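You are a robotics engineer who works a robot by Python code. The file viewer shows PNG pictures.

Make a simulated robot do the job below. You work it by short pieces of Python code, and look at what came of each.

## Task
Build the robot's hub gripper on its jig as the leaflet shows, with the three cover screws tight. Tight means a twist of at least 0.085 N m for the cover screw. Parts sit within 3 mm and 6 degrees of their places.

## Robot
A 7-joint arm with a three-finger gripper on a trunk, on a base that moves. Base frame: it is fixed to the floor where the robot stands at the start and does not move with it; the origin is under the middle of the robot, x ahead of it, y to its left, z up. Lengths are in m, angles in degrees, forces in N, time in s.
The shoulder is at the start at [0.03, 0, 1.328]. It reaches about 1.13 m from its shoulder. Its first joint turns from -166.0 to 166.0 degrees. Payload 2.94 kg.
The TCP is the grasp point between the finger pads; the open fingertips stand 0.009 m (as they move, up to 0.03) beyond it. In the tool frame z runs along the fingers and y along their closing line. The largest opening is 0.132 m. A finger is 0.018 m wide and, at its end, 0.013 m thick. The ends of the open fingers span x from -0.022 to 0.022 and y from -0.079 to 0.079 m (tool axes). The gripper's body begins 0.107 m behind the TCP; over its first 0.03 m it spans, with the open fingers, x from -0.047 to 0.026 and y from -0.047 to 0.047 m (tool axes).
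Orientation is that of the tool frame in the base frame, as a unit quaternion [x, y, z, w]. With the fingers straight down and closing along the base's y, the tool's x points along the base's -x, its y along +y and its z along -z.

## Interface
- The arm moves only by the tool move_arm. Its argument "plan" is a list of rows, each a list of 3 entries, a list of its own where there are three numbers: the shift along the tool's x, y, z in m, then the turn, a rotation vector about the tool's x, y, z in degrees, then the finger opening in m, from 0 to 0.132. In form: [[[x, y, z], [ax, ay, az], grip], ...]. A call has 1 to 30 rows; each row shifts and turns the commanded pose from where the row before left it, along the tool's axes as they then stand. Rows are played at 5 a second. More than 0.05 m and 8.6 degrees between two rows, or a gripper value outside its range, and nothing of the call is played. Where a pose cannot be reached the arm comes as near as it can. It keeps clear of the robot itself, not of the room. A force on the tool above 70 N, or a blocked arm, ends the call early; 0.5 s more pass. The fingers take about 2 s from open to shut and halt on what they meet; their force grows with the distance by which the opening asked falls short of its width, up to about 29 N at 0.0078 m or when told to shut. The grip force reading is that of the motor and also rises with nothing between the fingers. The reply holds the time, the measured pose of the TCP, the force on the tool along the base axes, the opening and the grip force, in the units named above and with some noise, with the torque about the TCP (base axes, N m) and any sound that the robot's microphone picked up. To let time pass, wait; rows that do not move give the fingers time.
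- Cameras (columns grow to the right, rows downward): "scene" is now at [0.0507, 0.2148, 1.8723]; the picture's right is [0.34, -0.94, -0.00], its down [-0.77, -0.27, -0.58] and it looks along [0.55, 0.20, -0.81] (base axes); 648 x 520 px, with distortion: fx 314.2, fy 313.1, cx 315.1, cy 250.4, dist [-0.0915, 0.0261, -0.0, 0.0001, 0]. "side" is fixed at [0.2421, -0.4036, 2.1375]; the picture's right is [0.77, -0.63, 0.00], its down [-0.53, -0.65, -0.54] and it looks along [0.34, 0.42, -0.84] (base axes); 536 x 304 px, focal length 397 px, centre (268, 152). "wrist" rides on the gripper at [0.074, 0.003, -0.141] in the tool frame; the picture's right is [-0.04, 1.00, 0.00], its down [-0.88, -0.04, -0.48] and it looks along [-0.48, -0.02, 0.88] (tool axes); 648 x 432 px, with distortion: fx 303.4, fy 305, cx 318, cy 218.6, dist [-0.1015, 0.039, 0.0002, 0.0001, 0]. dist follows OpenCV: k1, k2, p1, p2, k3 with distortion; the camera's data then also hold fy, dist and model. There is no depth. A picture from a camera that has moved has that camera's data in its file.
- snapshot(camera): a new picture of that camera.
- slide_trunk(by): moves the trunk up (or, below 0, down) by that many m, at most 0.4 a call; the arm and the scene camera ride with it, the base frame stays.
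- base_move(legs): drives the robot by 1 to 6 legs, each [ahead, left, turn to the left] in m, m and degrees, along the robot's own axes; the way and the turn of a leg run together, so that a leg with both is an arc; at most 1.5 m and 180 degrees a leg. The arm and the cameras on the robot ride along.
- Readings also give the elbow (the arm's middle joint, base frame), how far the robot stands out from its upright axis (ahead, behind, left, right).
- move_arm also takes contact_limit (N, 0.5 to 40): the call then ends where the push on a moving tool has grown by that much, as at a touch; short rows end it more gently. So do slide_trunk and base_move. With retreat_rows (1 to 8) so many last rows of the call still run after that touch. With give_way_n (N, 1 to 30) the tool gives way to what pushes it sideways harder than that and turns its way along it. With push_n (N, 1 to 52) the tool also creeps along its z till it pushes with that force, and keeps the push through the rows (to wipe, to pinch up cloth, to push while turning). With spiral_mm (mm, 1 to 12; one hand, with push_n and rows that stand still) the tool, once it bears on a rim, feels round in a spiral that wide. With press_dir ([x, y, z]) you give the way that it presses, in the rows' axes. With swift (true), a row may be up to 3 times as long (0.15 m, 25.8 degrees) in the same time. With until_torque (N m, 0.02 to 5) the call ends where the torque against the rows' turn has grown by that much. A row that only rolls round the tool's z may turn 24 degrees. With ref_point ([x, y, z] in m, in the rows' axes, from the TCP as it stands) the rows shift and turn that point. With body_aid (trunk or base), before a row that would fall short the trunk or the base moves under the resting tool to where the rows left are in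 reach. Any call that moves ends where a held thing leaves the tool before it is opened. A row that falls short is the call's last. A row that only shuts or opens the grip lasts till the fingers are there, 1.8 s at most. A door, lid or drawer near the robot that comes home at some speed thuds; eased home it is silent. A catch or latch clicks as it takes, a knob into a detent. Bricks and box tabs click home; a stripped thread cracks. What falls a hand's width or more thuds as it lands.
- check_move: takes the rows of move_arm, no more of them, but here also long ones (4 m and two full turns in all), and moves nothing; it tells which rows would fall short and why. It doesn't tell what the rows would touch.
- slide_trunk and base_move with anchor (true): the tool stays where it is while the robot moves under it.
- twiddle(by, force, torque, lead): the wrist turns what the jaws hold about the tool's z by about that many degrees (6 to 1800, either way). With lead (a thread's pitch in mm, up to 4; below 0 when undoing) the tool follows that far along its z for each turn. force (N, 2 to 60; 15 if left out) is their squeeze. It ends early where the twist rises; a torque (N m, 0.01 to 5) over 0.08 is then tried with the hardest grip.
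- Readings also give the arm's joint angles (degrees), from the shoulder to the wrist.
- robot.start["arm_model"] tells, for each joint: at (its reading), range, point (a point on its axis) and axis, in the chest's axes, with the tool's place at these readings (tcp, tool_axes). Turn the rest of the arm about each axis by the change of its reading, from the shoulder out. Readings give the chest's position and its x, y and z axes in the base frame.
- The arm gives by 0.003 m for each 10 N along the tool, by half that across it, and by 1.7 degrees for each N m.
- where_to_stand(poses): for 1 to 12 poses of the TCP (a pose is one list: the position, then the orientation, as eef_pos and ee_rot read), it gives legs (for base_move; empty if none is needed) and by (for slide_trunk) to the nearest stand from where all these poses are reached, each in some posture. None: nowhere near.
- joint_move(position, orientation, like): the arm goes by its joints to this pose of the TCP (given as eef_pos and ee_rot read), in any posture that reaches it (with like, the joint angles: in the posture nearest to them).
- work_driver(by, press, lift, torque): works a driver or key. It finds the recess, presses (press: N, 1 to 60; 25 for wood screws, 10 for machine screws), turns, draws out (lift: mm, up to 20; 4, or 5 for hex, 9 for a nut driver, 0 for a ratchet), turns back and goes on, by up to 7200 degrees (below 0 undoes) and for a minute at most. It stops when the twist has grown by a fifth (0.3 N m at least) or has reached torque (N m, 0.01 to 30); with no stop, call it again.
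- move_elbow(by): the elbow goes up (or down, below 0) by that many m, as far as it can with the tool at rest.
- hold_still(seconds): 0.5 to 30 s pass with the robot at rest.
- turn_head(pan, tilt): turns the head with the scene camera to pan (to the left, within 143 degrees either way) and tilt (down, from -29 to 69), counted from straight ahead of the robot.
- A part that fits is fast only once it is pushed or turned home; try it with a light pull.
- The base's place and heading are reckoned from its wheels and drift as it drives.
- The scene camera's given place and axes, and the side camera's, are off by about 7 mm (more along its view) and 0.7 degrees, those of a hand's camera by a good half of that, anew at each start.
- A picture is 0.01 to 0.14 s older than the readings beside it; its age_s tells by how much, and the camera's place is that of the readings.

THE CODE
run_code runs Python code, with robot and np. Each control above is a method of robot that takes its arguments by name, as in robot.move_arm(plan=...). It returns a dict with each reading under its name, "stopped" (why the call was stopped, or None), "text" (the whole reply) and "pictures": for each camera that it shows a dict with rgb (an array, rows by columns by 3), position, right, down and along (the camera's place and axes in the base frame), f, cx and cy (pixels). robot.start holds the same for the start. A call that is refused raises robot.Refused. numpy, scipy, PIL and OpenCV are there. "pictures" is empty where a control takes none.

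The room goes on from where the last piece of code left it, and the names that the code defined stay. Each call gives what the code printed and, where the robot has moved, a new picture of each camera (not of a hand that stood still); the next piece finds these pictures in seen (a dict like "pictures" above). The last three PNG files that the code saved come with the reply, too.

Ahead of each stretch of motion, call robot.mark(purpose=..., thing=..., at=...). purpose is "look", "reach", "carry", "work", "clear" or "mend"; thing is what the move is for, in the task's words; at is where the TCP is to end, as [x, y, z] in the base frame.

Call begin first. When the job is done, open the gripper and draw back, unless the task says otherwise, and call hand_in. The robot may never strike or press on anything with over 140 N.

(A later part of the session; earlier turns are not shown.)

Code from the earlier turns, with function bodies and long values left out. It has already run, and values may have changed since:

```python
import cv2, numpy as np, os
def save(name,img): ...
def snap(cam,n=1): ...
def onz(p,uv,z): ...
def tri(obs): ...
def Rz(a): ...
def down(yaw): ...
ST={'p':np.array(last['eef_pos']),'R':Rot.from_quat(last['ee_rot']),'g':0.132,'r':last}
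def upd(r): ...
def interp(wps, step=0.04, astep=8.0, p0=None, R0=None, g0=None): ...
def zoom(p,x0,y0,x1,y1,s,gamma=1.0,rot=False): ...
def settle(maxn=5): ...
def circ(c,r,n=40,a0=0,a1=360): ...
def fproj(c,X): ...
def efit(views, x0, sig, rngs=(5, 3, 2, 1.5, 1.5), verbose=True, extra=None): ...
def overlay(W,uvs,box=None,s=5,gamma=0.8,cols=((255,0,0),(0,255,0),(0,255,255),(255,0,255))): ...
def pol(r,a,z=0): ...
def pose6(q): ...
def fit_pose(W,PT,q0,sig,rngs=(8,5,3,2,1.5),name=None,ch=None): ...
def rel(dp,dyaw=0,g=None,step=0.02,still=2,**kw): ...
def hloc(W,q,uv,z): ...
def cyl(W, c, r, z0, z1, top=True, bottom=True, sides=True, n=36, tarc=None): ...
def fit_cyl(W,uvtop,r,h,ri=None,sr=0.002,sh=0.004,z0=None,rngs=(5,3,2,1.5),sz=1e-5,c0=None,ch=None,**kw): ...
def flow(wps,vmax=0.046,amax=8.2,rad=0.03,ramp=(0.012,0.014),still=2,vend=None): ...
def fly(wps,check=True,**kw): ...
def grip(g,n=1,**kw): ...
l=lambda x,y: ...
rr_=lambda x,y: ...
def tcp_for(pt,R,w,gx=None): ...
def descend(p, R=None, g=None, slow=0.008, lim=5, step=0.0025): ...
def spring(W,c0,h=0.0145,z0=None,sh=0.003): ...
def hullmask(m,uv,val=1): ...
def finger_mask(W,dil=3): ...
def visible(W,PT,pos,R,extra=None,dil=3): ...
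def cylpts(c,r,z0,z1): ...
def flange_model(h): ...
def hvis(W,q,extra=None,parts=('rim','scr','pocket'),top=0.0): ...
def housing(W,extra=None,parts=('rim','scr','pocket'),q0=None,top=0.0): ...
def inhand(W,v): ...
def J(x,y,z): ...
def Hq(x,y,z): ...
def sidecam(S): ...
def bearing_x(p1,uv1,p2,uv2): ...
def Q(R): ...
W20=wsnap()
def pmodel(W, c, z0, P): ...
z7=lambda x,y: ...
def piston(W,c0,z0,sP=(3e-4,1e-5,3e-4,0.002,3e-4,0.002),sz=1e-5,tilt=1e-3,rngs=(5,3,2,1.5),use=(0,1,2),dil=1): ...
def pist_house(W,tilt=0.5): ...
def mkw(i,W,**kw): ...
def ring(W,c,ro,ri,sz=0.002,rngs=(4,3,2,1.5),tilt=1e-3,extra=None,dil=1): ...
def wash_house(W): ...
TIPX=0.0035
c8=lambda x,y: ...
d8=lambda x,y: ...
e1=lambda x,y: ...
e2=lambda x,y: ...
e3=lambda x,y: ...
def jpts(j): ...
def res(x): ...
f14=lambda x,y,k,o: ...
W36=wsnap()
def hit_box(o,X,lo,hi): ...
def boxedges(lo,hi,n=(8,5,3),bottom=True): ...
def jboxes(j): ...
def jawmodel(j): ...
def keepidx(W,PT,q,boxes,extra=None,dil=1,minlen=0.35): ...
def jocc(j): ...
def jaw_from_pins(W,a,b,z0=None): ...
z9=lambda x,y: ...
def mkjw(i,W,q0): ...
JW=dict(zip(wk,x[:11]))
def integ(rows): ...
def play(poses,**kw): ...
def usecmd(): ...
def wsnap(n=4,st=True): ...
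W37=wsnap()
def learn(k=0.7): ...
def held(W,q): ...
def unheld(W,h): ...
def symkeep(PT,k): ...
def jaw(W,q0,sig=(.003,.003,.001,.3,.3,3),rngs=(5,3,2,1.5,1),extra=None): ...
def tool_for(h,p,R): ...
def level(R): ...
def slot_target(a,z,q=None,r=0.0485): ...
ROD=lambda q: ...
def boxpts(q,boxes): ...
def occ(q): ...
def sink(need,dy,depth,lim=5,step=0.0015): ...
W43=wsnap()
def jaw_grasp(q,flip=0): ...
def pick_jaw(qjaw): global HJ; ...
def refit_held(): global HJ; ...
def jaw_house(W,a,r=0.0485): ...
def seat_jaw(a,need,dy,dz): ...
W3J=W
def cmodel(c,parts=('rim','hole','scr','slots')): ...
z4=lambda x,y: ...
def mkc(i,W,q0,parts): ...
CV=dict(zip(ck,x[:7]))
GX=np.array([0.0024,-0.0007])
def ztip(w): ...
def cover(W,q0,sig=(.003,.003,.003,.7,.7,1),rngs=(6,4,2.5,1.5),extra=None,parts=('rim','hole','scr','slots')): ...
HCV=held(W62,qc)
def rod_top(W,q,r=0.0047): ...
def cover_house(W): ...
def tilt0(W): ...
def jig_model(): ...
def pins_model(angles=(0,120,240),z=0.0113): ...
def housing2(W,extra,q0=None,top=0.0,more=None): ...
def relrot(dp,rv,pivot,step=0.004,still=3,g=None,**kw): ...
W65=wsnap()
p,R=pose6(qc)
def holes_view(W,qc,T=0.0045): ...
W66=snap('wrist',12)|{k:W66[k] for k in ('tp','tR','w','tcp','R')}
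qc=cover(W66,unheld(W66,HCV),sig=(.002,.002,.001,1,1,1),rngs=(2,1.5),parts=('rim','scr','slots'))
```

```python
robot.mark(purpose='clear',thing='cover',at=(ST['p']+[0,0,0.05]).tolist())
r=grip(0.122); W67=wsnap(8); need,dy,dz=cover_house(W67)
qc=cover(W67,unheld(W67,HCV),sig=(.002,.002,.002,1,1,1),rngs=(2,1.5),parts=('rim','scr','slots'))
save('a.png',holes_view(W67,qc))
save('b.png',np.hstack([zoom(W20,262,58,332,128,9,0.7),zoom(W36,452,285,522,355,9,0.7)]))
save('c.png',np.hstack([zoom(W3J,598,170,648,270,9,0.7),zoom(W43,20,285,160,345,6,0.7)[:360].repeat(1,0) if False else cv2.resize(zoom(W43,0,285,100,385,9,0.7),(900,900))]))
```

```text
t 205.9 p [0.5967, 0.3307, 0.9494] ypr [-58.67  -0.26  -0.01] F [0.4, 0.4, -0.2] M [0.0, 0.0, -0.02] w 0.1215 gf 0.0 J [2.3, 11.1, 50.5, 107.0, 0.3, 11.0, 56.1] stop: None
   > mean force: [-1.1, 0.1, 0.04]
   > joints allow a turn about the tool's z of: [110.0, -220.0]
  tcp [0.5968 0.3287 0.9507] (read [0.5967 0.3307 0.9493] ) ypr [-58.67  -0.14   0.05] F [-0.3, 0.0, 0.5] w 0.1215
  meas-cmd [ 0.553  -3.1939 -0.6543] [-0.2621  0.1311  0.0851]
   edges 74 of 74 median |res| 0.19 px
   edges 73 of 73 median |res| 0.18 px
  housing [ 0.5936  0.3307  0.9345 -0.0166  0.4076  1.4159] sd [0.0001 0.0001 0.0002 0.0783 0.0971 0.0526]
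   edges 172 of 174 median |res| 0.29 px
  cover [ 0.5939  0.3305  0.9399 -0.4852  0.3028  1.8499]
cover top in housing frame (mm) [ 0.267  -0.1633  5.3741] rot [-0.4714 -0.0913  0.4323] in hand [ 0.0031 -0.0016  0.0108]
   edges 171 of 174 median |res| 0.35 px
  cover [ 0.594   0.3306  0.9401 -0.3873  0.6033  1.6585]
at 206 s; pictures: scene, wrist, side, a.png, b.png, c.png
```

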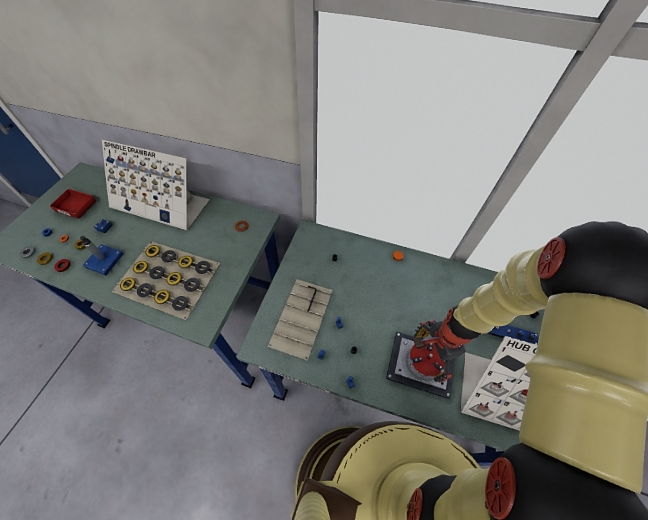

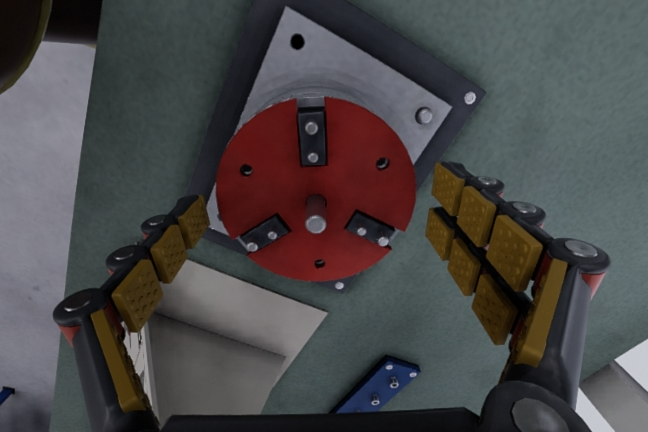

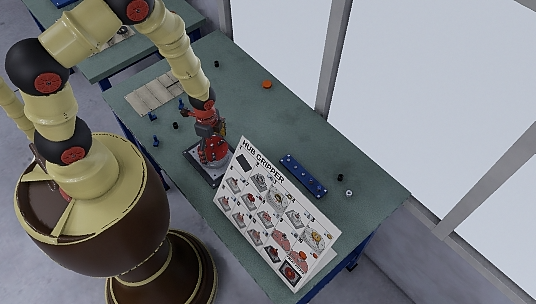

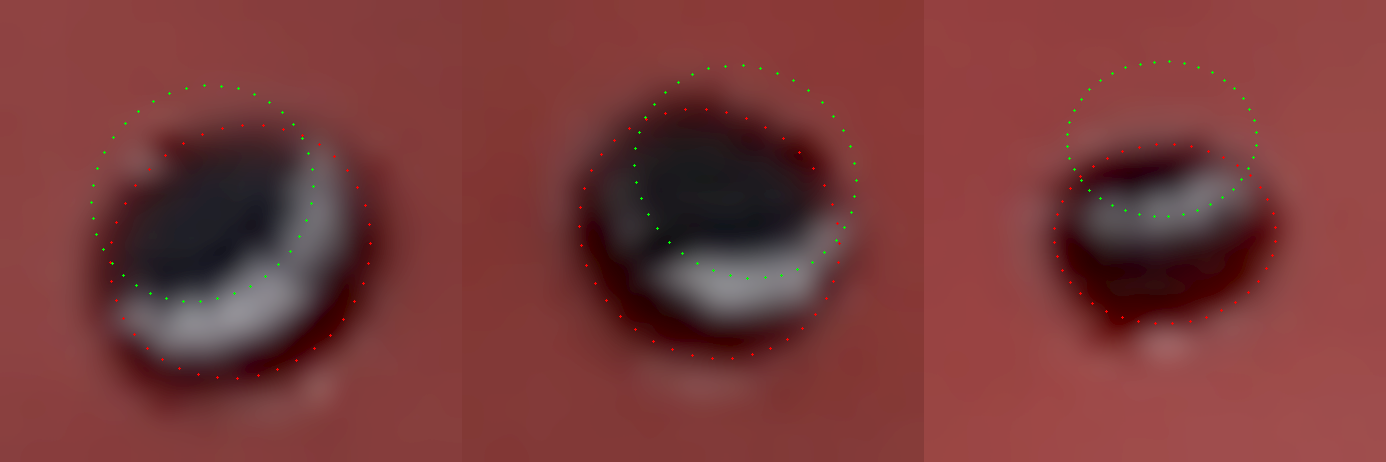

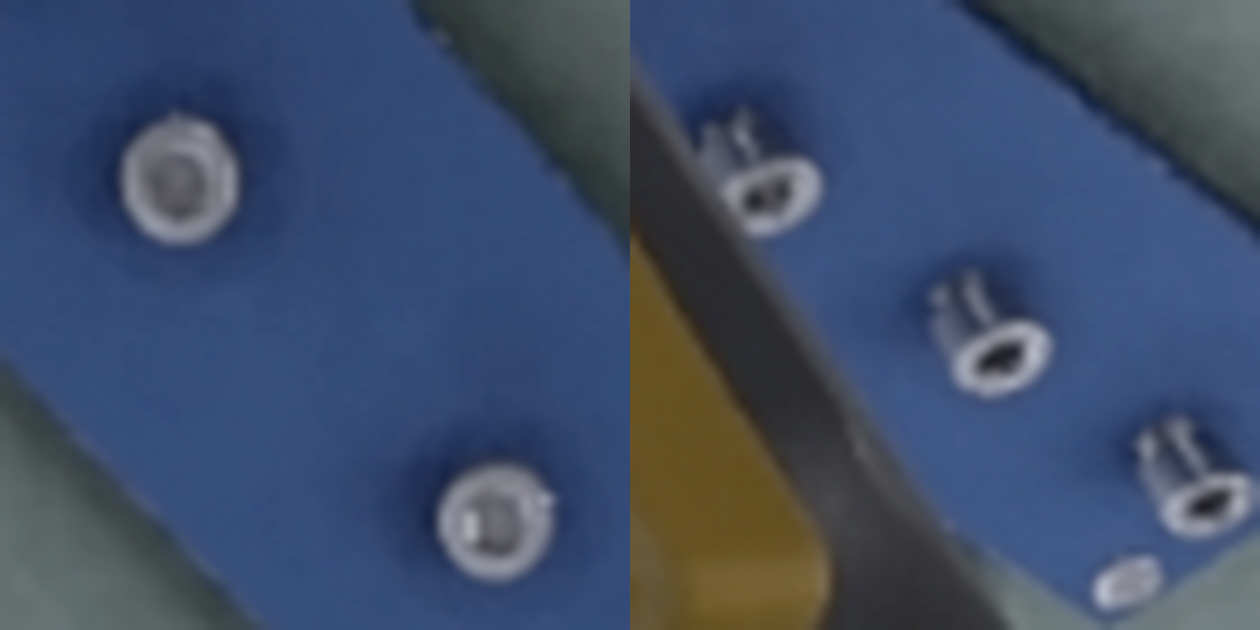

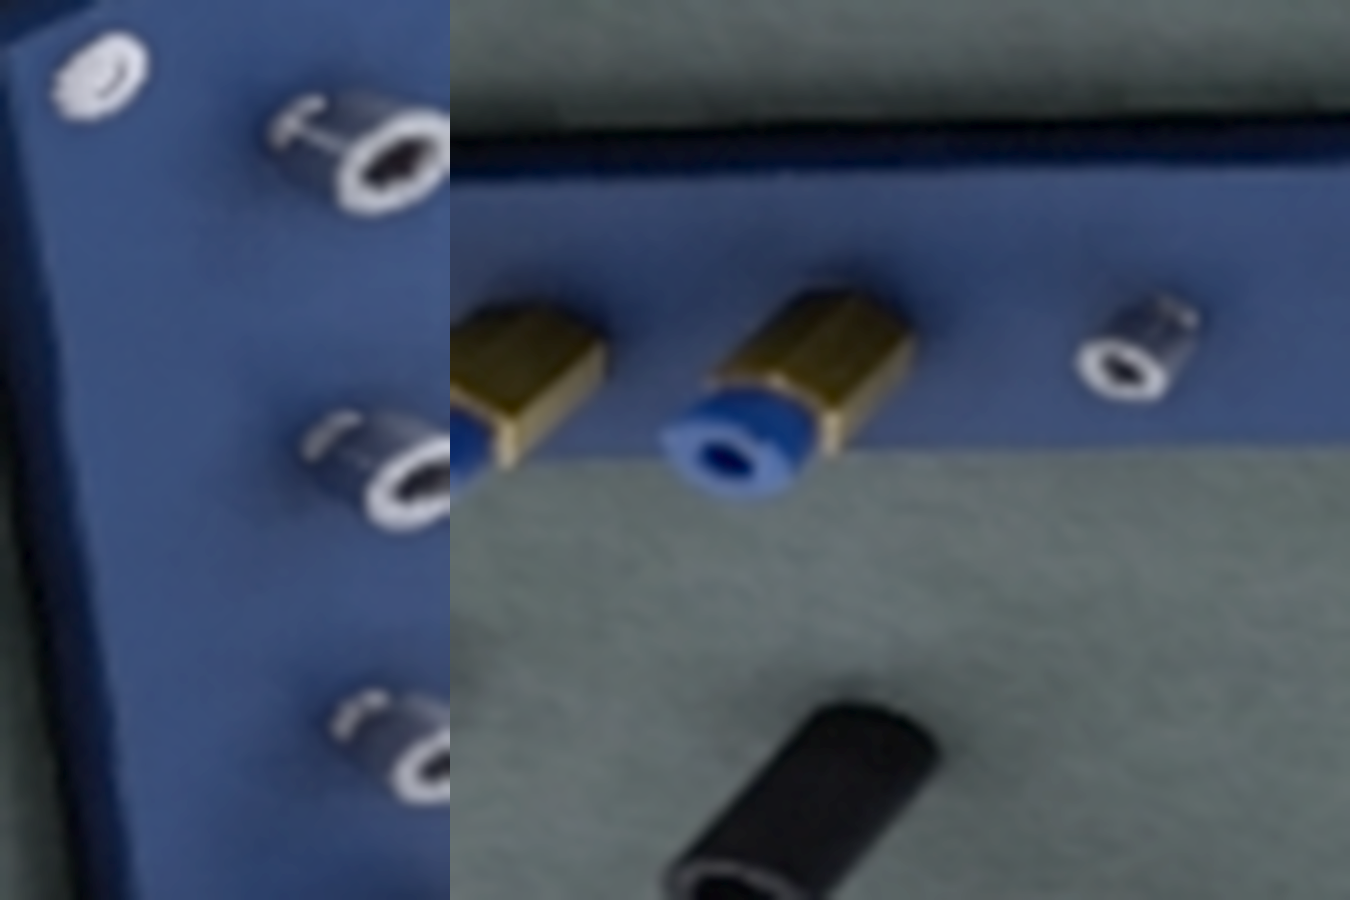

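```python
for n in ['W19','W20','W21','W22','W35','W36','W37','W3J','W43','W44','W50','WCAP','W60','W61','W62','W63']:
    w=globals()[n]
    uv=fproj(w,np.array([[0.7986,0.096,0.884]]))
    print(n,np.round(w['position'],3),np.round(w['along'],2),np.round(uv,0), 'dist',round(float(np.linalg.norm(np.array(w['position'])-[0.7986,0.096,0.884])),3))
save('a.png',zoom(W20,240,40,460,260,5,0.8))
save('b.png',W20['rgb'])
print(W20.keys())
```

```text
W19 [0.641 0.266 1.101] [-0.29  0.38 -0.88] [[ -360. -9484.]] dist 0.318
W20 [0.771 0.068 1.139] [ 0.31  0.35 -0.88] [[315. 112.]] dist 0.258
W21 [ 0.929 -0.189  1.114] [ 0.45  0.14 -0.88] [[892. -49.]] dist 0.388
W22 [ 0.931 -0.178  1.074] [ 0.45  0.14 -0.88] [[1232. -180.]] dist 0.359
W35 [0.523 0.318 1.101] [ 0.47  0.06 -0.88] [[ 82. 324.]] dist 0.415
W36 [ 0.735 -0.164  1.072] [ 0.37  0.31 -0.87] [[493. 322.]] dist 0.327
W37 [ 0.734 -0.155  1.041] [ 0.37  0.3  -0.88] [[505. 348.]] dist 0.303
W3J [0.615 0.361 1.102] [-0.24 -0.41 -0.88] [[643. 234.]] dist 0.389
W43 [0.556 0.33  1.102] [ 0.48 -0.01 -0.88] [[105. 325.]] dist 0.401
W44 [0.89  0.208 1.068] [ 0.27  0.39 -0.88] [[ 368. -838.]] dist 0.234
W50 [0.727 0.607 1.141] [ 0.47  0.06 -0.88] [[-791.  -45.]] dist 0.576
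WCAP [0.919 0.621 1.073] [ 0.47 -0.04 -0.88] [[-13587.  -3770.]] dist 0.571
W60 [0.523 0.813 1.083] [ 0.22 -0.42 -0.88] [[273. 525.]] dist 0.793
W61 [0.514 0.812 1.031] [ 0.23 -0.42 -0.88] [[261. 568.]] dist 0.785
W62 [0.518 0.812 1.032] [ 0.23 -0.42 -0.88] [[259. 565.]] dist 0.784
W63 [0.56  0.395 1.126] [ 0.23 -0.42 -0.88] [[366. 382.]] dist 0.453
dict_keys(['position', 'right', 'down', 'along', 'f', 'cx', 'cy', 'fy', 'dist', 'model', 'age_s', 'rgb', 'tcp', 'q', 'R', 'w', 'tp', 'tR'])
at 206 s; pictures: a.png, b.png
```

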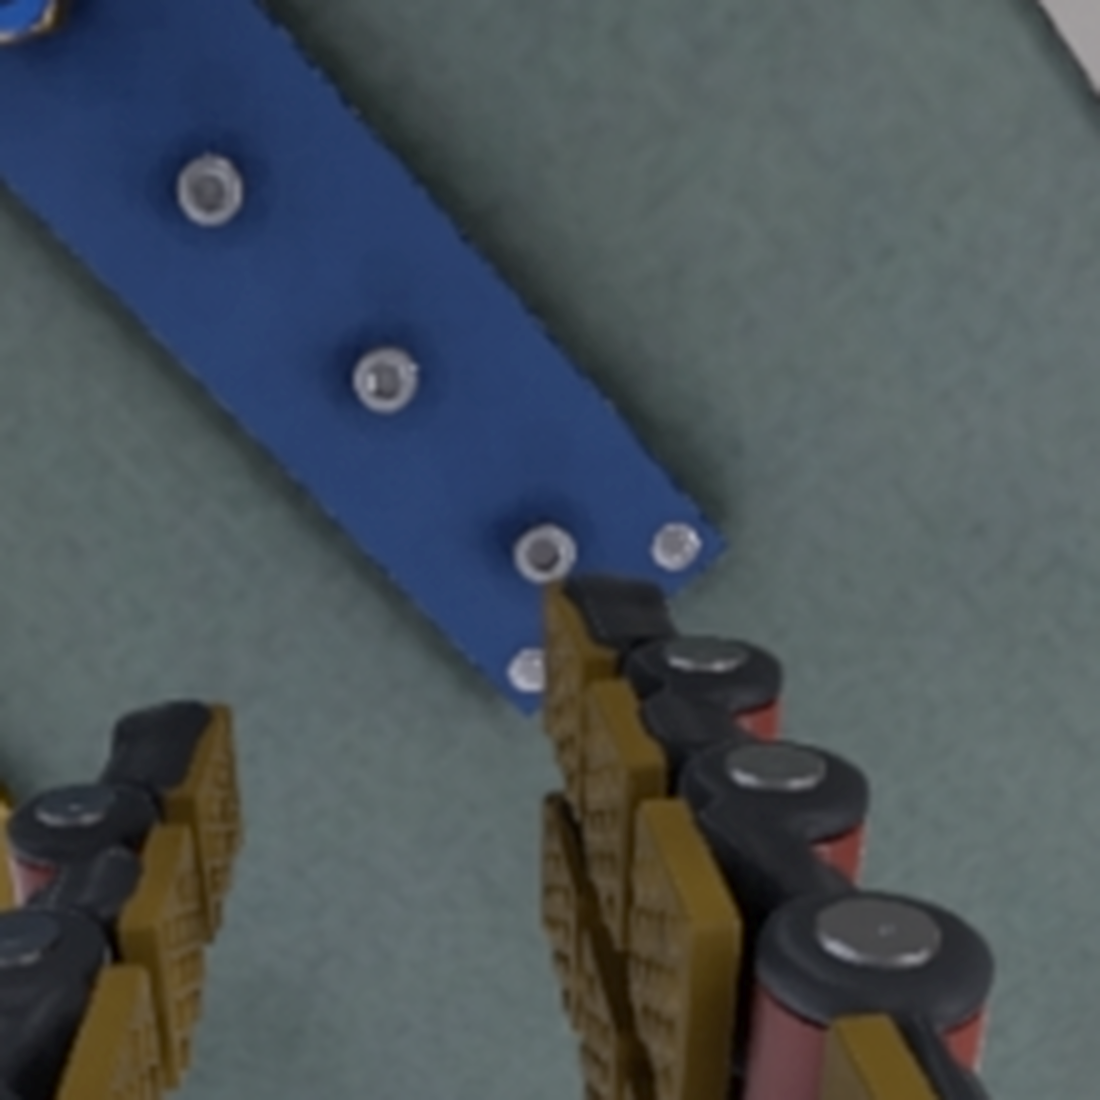

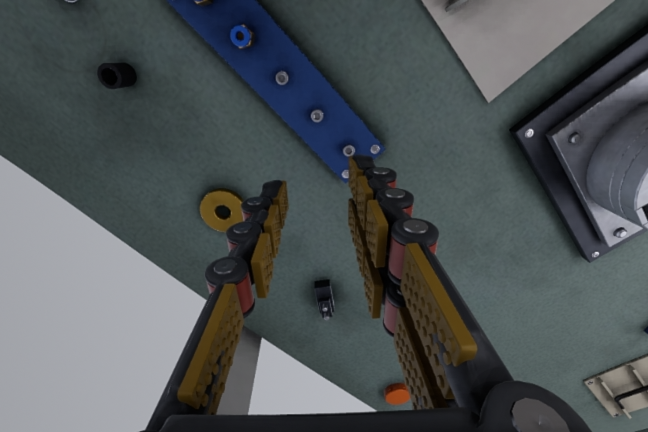

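```python
save('a.png',zoom(W36,400,220,560,400,6,0.7))
save('b.png',zoom(W37,400,240,560,420,6,0.7))
save('c.png',zoom(W43,20,260,180,400,6,0.7))
```

```text
at 206 s; pictures: a.png, b.png, c.png
```

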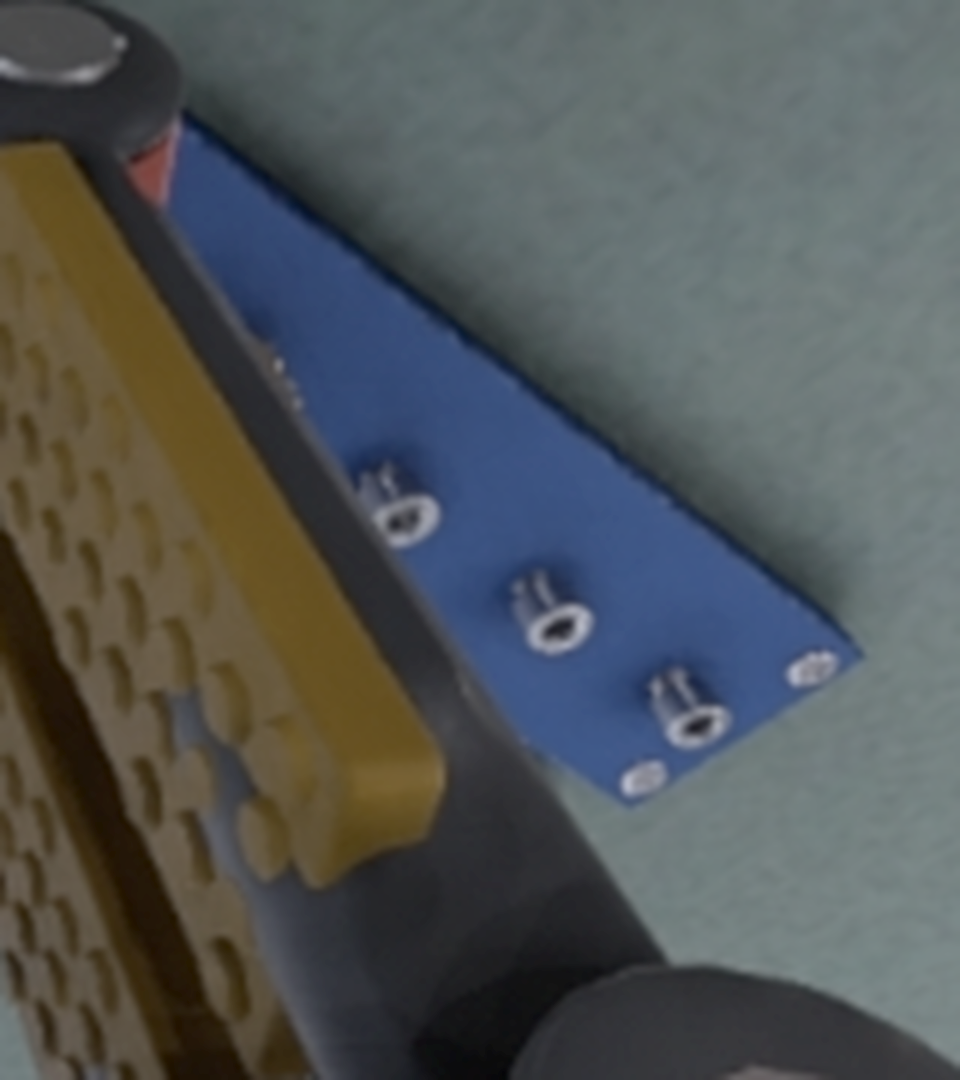

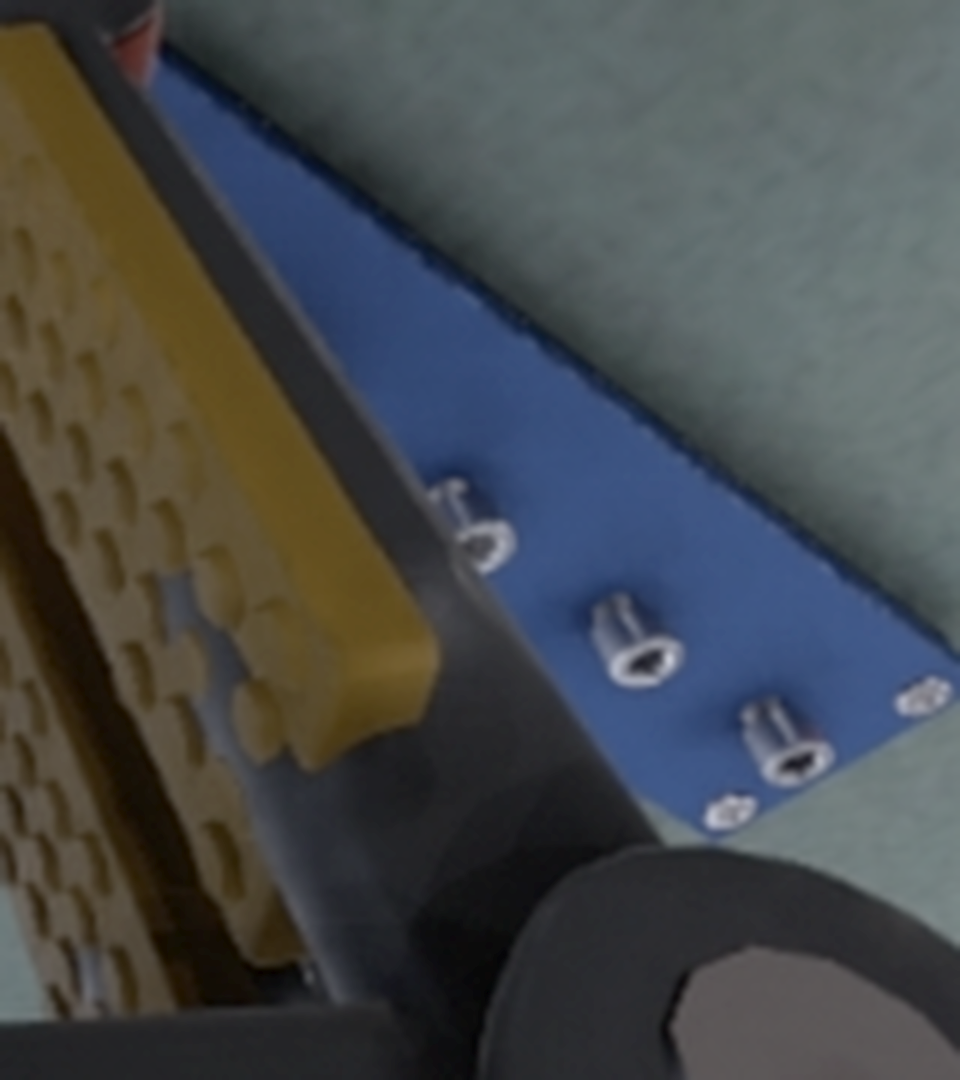

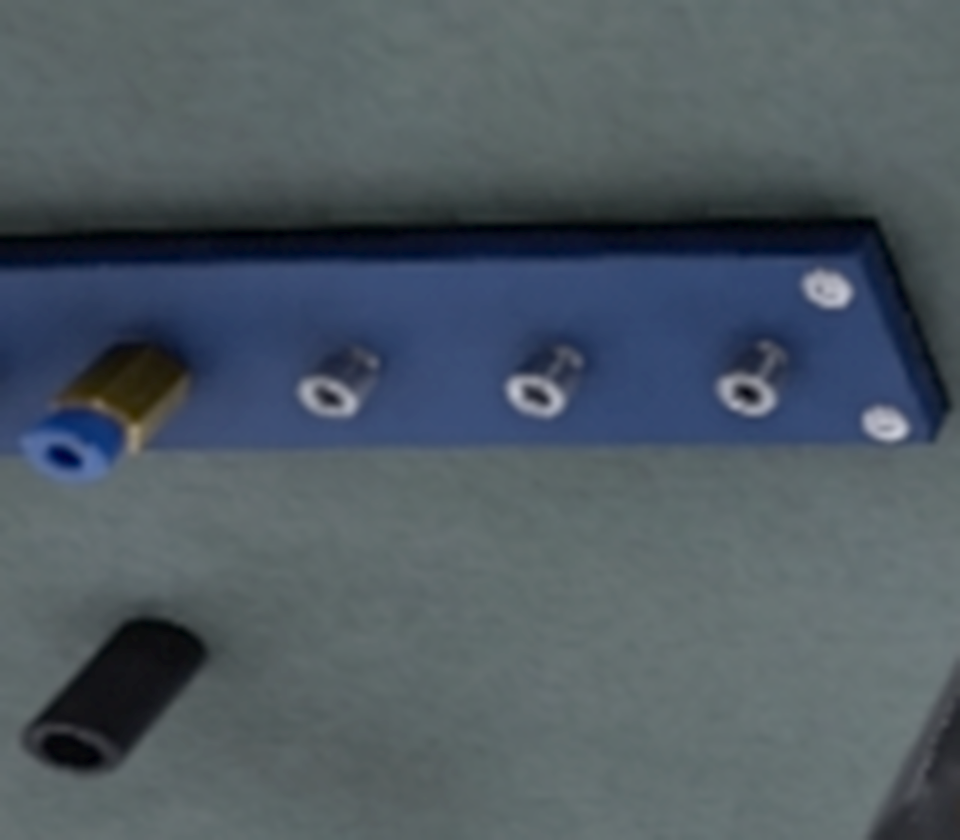

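```python
def zz(x0,y0,s): return lambda x,y:(x0+(x+0.5)/s-0.5,y0+(y+0.5)/s-0.5)
a20=zz(240,40,5);a36=zz(400,220,6);a37=zz(400,240,6);a43=zz(20,260,6)
obs={'s1':[(W20,a20(544,552)),(W36,a36(697,724)),(W37,a37(797,762)),(W43,a43(747,393))],
's2':[(W20,a20(385,380)),(W36,a36(559,628)),(W37,a37(645,661)),(W43,a43(536,395))],
's3':[(W20,a20(210,190)),(W36,a36(405,521)),(W43,a43(329,396))],
'm1':[(W20,a20(675,546)),(W36,a36(812,668)),(W37,a37(923,696)),(W43,a43(827,288))],
'm2':[(W20,a20(531,670)),(W36,a36(644,778)),(W37,a37(731,811)),(W43,a43(885,423))],
'c1':[(W20,a20(729,546)),(W36,a36(864,656)),(W43,a43(862,257))],
'c2':[(W20,a20(529,716)),(W36,a36(626,806)),(W37,a37(712,841)),(W43,a43(931,441))]}
for k,o in obs.items(): print(k,tri(o))
import dis
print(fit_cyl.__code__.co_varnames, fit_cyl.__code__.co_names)
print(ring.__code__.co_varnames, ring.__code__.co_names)
```

```text
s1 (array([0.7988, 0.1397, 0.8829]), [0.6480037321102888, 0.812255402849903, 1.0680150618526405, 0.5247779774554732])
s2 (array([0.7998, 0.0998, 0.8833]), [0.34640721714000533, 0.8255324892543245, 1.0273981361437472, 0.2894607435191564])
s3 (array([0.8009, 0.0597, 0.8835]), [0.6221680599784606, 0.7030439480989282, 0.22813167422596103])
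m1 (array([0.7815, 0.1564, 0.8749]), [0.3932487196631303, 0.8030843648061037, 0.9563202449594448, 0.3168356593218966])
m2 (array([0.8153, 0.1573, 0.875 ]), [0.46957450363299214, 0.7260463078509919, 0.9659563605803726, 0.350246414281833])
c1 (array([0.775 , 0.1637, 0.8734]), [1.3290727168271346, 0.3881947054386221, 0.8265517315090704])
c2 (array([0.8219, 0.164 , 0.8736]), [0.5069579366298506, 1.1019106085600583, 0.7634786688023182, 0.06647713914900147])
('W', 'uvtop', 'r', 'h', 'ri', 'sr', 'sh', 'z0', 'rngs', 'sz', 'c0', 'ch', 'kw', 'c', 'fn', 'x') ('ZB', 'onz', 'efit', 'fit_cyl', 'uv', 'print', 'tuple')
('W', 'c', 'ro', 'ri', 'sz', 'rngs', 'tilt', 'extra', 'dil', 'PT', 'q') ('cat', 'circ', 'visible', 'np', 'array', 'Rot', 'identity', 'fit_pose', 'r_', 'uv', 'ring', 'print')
at 206 s; pictures: none, as the robot has not moved
```

```python
print(flow.__doc__)
for w in (0.009,0.018,0.026,0.04,0.122): print(w,ztip(w),tcp_for(np.array([0.8,0.14,0.8762]),down(0),w))
print(GX,TIPX)
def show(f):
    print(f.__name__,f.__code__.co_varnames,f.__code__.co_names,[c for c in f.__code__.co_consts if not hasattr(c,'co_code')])
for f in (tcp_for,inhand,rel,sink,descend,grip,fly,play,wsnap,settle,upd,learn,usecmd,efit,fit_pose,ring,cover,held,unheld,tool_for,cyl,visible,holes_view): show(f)
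print(CV, qc)
```

```text
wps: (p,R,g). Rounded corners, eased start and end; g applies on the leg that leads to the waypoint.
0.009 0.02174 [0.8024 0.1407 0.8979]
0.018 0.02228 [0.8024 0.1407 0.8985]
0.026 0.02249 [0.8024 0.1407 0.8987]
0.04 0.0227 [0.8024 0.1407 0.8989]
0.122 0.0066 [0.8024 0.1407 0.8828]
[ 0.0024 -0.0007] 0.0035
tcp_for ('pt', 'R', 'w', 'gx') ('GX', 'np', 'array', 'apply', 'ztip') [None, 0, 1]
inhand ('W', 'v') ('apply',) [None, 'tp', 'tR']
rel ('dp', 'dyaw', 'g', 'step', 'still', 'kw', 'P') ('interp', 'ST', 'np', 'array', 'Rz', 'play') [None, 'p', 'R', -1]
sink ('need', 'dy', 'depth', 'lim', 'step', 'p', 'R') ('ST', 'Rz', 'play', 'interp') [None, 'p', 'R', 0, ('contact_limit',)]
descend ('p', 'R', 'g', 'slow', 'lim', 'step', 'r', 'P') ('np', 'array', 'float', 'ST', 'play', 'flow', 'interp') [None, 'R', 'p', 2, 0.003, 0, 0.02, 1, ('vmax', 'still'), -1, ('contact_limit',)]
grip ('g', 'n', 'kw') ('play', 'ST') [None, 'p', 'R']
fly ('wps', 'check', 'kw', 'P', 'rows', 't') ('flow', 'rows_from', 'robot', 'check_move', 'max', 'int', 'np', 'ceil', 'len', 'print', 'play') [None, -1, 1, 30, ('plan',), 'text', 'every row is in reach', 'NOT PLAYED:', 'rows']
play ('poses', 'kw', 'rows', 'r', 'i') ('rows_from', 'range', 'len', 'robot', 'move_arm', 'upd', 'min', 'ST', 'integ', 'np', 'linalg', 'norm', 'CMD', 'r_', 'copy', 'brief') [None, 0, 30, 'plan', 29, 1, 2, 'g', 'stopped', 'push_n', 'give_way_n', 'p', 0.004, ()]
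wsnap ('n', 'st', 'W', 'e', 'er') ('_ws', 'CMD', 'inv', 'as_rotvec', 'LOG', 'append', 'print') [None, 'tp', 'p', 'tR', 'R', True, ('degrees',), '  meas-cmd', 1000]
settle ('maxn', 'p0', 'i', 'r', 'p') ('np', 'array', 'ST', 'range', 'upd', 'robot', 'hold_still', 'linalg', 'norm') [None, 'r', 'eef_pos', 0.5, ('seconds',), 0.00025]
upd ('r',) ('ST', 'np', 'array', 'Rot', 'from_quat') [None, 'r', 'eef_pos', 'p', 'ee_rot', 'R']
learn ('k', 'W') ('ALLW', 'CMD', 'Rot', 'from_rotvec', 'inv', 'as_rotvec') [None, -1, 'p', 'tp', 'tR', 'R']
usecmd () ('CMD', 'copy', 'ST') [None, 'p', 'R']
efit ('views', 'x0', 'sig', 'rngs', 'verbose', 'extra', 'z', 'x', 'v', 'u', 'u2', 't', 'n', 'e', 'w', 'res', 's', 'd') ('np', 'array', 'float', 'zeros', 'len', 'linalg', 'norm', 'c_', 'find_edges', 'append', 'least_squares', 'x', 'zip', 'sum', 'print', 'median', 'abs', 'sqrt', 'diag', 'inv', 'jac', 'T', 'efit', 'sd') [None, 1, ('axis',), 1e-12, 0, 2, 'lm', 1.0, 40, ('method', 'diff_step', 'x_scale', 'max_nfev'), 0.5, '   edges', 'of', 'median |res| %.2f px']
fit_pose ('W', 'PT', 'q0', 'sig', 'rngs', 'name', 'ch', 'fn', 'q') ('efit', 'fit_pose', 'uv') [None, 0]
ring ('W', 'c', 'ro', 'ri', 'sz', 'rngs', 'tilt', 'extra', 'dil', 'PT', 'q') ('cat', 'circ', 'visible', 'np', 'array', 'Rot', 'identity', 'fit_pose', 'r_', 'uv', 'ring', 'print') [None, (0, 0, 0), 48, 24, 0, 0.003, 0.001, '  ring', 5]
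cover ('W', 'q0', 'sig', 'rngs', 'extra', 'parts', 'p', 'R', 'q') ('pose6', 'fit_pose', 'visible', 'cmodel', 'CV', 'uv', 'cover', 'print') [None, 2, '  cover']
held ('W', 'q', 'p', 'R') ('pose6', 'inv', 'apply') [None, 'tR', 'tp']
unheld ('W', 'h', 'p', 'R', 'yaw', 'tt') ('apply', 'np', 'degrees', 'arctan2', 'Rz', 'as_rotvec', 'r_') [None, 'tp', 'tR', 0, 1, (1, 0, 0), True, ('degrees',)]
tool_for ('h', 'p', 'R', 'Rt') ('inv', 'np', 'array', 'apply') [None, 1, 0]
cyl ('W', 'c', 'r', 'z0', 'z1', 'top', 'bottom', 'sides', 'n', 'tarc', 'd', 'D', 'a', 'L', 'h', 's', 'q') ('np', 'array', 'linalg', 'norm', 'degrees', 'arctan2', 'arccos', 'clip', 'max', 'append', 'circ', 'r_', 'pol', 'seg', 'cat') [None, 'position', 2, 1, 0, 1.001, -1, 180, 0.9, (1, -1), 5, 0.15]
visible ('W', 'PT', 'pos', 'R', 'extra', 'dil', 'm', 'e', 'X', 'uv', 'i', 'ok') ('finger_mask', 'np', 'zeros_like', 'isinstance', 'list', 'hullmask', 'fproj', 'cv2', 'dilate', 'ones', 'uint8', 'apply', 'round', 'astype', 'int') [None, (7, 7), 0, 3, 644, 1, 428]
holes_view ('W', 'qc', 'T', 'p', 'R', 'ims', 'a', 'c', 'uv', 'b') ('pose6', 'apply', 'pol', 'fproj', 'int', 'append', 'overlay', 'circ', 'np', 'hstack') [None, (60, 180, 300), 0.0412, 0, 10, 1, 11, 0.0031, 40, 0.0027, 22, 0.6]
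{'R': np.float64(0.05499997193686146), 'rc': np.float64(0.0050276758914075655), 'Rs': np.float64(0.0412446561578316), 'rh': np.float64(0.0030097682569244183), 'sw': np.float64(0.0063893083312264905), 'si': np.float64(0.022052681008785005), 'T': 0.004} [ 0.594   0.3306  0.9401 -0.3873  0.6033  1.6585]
at 206 s; pictures: none, as the robot has not moved
```

```python
import dis,io
def d(f):
    s=io.StringIO(); dis.dis(f,file=s)
    out=[]
    for ln in s.getvalue().splitlines():
        t=ln.split()
        if not t: continue
        if '(' in ln and any(o in ln for o in ('LOAD','STORE','BINARY_OP','COMPARE','KW_NAMES')): out.append(('=' if 'STORE' in ln else '')+ln[ln.index('('):].strip('()'))
        elif 'CALL' in ln and 'PRECALL' not in ln: out.append('call')
        elif 'RETURN' in ln: out.append('ret')
    print(f.__name__,':',' '.join(out).replace('NULL + ','').replace(' + NULL','')[:2500]);print()
for f in (rel,sink,grip,fly,play,wsnap,inhand,fit_pose,ring,cover,tcp_for): d(f)
```

```text
rel : interp ST 'p' np array|self dp call + Rz dyaw call ST 'R' * g step call =P play P, P -1 still * + kw call ret

sink : ST 'p' need + =p Rz dy call ST 'R' * =R play interp p, R None p 0 0 depth + R None step call lim 'contact_limit', call ret

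grip : play ST 'p' ST 'R' g n * kw call ret

fly : flow wps kw call =P rows_from P call =rows check robot check_move|self rows_from P None None -1 None None max 1 int np ceil|self len P call 30 / call call call None None -1 call 'plan', call 'text' =t 'every row is in reach' t print 'NOT PLAYED:' t call ret print len P call 'rows' call play P call ret

play : rows_from poses call =rows None =r range 0 len rows call 30 call =i robot move_arm  'plan' rows, i i 30 + kw call =r upd r call rows min i 29 + len rows call 1 - call 2 ST 'g' r 'stopped' 'push_n' kw 'give_way_n' kw integ rows, i i 30 + call np linalg norm|self CMD 'p' None 2 ST 'p' None 2 - call 0.004 bool(< np r_ CMD 'p' None 2 ST 'p' 2 ST 'p' copy|self call CMD 'p' r 'stopped' integ rows, i i 30 + call brief r call r ret

wsnap : _ws n, st call =W, W 'tp' CMD 'p' - =e, W 'tR' CMD 'R' inv|self call * as_rotvec|self True 'degrees', call =er LOG append|self W 'tp' e, er call print '  meas-cmd' e 1000 * er call W ret

inhand : W 'tp' W 'tR' apply|self v call + ret

fit_pose : PT W <code object <lambda> at 0x7fa36fb97bb0, file "code25", line 4> =fn efit ch W fn W fn, ch q0, sig rngs call =q, fn q call 0 fit_pose =uv q ret pix W placed PT pose6 q call call call call ret

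ring : cat circ 0, 0, 0 ro 48 call ri circ 0, 0, 0 ri 24 call + call =PT visible W, PT np array|self c call Rot identity|self call extra, dil call =PT fit_pose W, PT np r_ c 0 0 0 0.003 0.003 sz, tilt tilt 0.001 rngs call =q fit_pose uv ring =uv print '  ring' q None 5 call q ret

cover : pose6 q0 call =p, R fit_pose W visible W cmodel CV parts call p, R extra 2 call q0, sig rngs call =q fit_pose uv cover =uv print '  cover' q call q ret

tcp_for : gx GX gx =gx np array|self pt call R apply|self gx 0 gx 1 ztip w call call - ret
at 206 s; pictures: none, as the robot has not moved
```

```python
usecmd()
p0=ST['p'].copy(); R0=ST['R']
pg=tcp_for(np.array([0.7992,0.1405,0.8802]),down(0),0.026)
robot.mark(purpose='reach',thing='cover screw',at=[round(float(v),4) for v in pg])
r=fly([(p0+[0,0,0.06],R0,0.122),(np.array([0.77,0.29,1.015]),down(-20),0.026),(np.r_[pg[:2],0.975],down(0),0.026),(pg+[0,0,0.016],down(0),0.026)],rad=0.03)
W70=wsnap()
save('a.png',zoom(W70,240,90,400,250,6,0.8))
print(fproj(W70,np.array([[0.7988,0.1397,0.8833]])))
```

```text
17 rows
t 210.7 p [0.8017, 0.1379, 0.9175] ypr [ 0.    0.   -0.11] F [0.7, 0.1, 0.3] M [-0.01, 0.04, -0.01] w 0.0261 gf 0.0 J [19.3, 39.2, 35.9, 73.2, -0.1, 31.4, -19.3] stop: None
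   > mean force: [-0.26, -0.14, -0.29]
   > joints allow a turn about the tool's z of: [190.0, -150.0]
  tcp [0.8018 0.1367 0.9176] (read [0.8017 0.1377 0.9174] ) ypr [ 0.11  0.05 -0.13] F [-0.1, 0.8, 0.7] w 0.0261
  meas-cmd [ 0.1628 -4.4917 -1.046 ] [-0.1286  0.0543  0.1078]
[[323.4675 185.7985]]
at 211 s; pictures: scene, wrist, side, a.png
```

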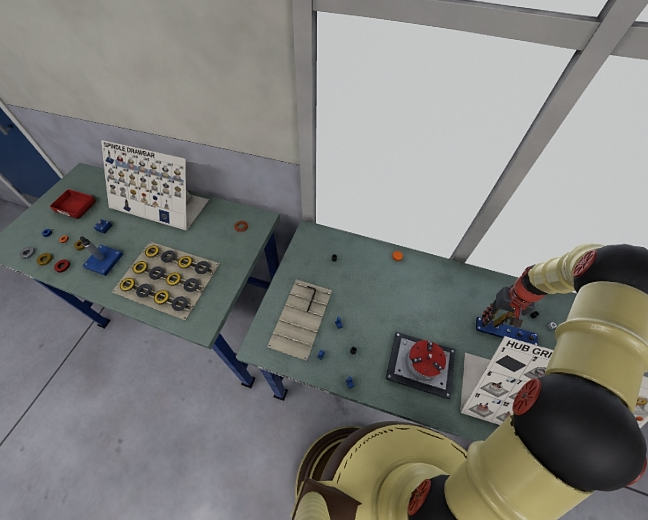

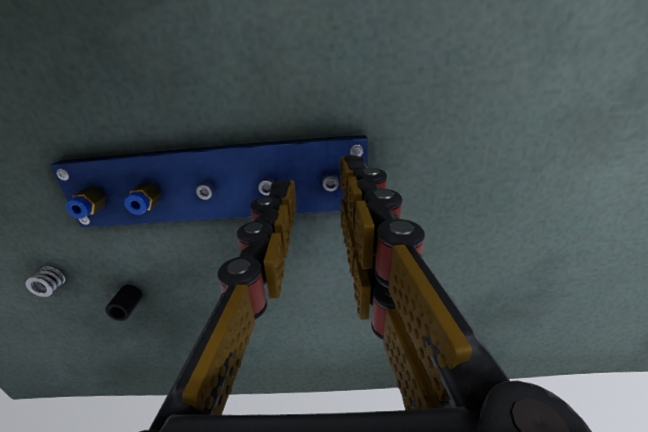

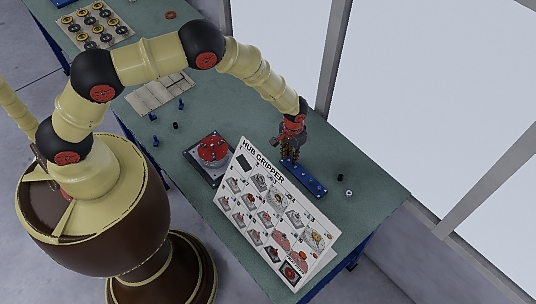

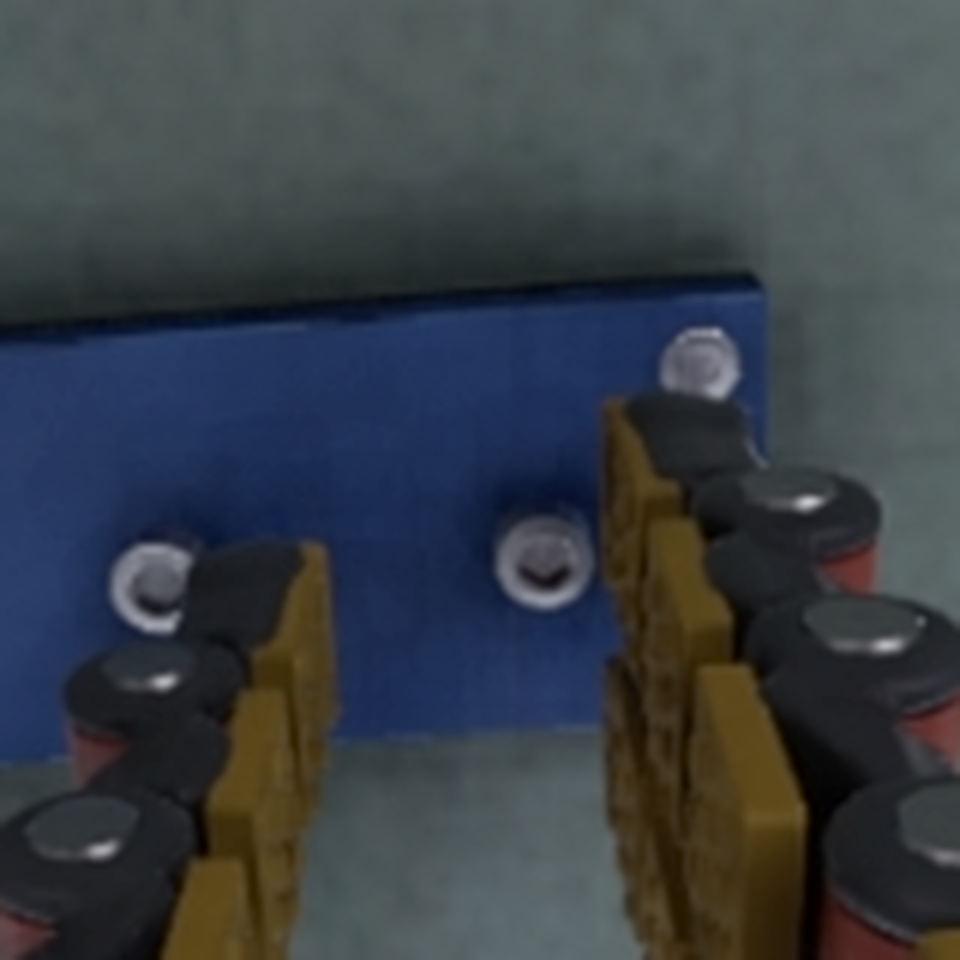

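```python
W=W70
ZS=0.8835
for nm,uv in (('s1',(330.3,183.3)),('s3',(204.5,192))):
    c=onz(W,uv,ZS); q=ring(W,c,0.005,None,sz=1e-5,rngs=(3,2,1.5),dil=0)
    print(nm,c,q[:3])
    if nm=='s1': q1=q;u1=ring.uv
    else: q3=q;u3=ring.uv
print(np.linalg.norm(q1[:3]-q3[:3]))
save('a.png',overlay(W,[u1,u3],(180,160,360,210),7,0.7))
save('b.png',zoom(W,20,130,260,330,5,0.7))
```

```text
edges 48 of 48 median |res| 0.06 px
  ring [ 0.7972  0.144   0.8835 -0.     -0.    ]
s1 [0.7972 0.144  0.8835] [0.7972 0.144  0.8835]
   edges 48 of 48 median |res| 0.04 px
  ring [ 0.7996  0.0637  0.8835 -0.     -0.    ]
s3 [0.7996 0.0643 0.8835] [0.7996 0.0637 0.8835]
0.08031621842603949
at 211 s; pictures: a.png, b.png
```

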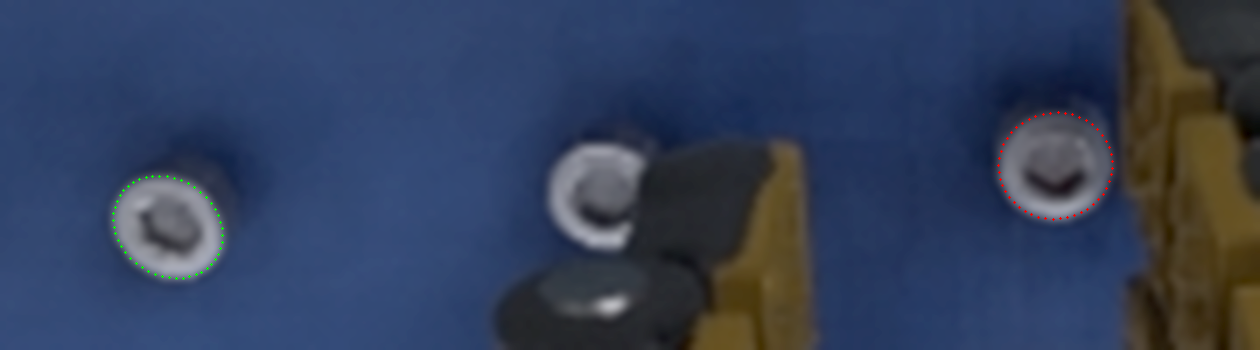

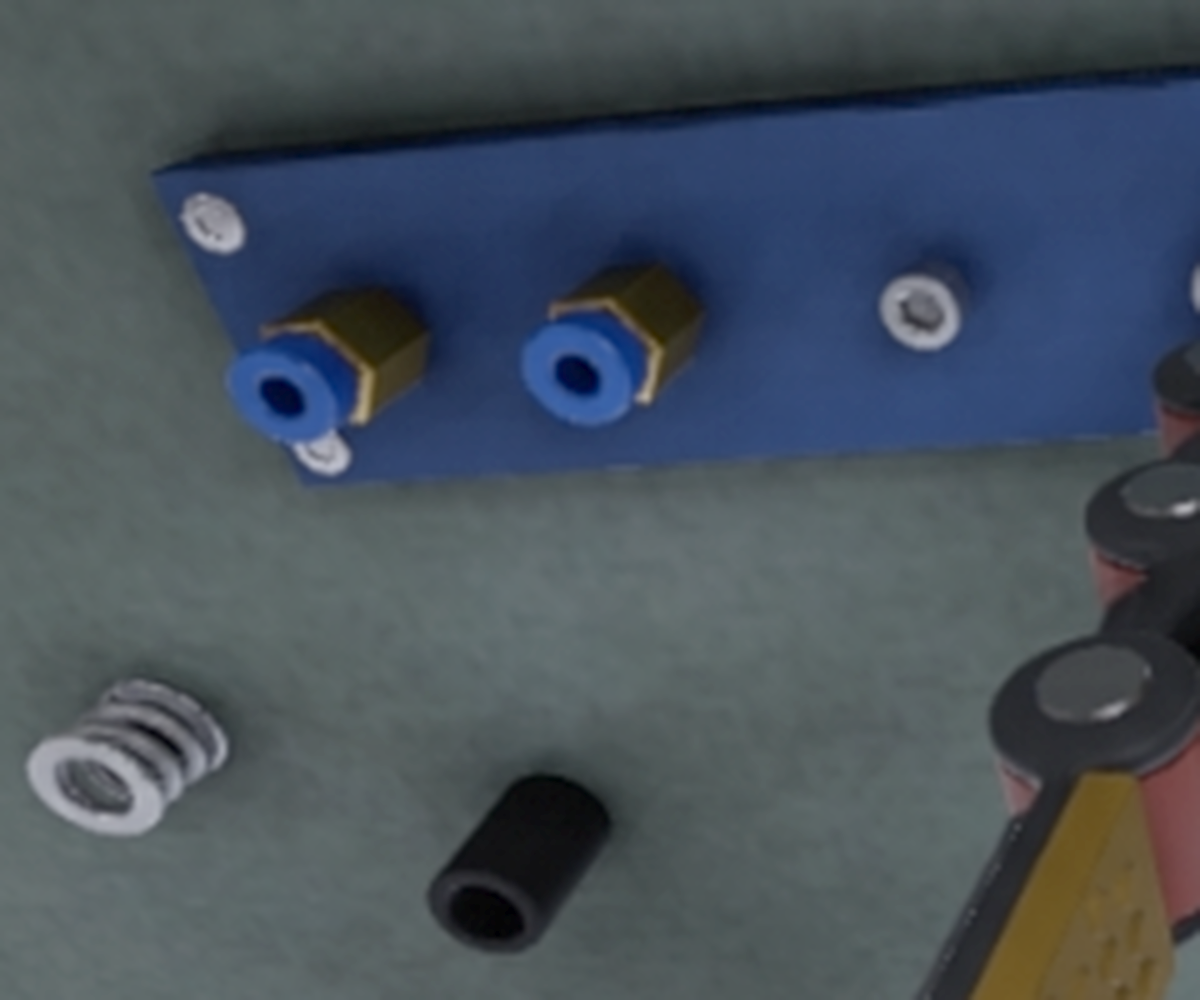

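```python
pg=tcp_for(np.array([0.7970,0.1440,0.8805]),down(0),0.010)
print(pg-W70['tp'])
r=play(interp([(np.r_[pg[:2],pg[2]+0.007],down(0),0.022),(pg,down(0),0.022)],step=0.007)+[(pg,down(0),0.022)]*1)
W71=wsnap()
c=onz(W71,fproj(W71,np.array([[0.797,0.144,0.884]]))[0],0.884)
q=ring(W71,c,0.005,None,sz=1e-5,rngs=(4,3,2,1.5),dil=0)
print('in hand',held(W71,q)[0])
save('a.png',overlay(W71,[ring.uv],(260,130,380,240),8,0.7))
```

```text
[-0.0024  0.008  -0.0153]
t 212.1 p [0.7987, 0.1447, 0.9042] ypr [0.11 0.11 0.11] F [-0.1, 0.5, -0.5] M [0.0, -0.02, -0.04] w 0.0226 gf 0.0 J [18.6, 40.0, 36.5, 73.2, 0.0, 30.2, -18.7] stop: None
   > joints allow a turn about the tool's z of: [190.0, -150.0]
  tcp [0.7991 0.1452 0.9045] (read [0.7983 0.1448 0.9043] ) ypr [ 0.05  0.15 -0.14] F [-0.3, -0.5, -1.1] w 0.0226
  meas-cmd [-0.1334 -4.0158  1.1627] [-0.2649  0.2013  0.1587]
   edges 48 of 48 median |res| 0.08 px
  ring [ 0.7983  0.1435  0.884  -0.     -0.    ]
in hand [ 0.0008 -0.0017  0.0205]
at 213 s; pictures: scene, wrist, side, a.png
```

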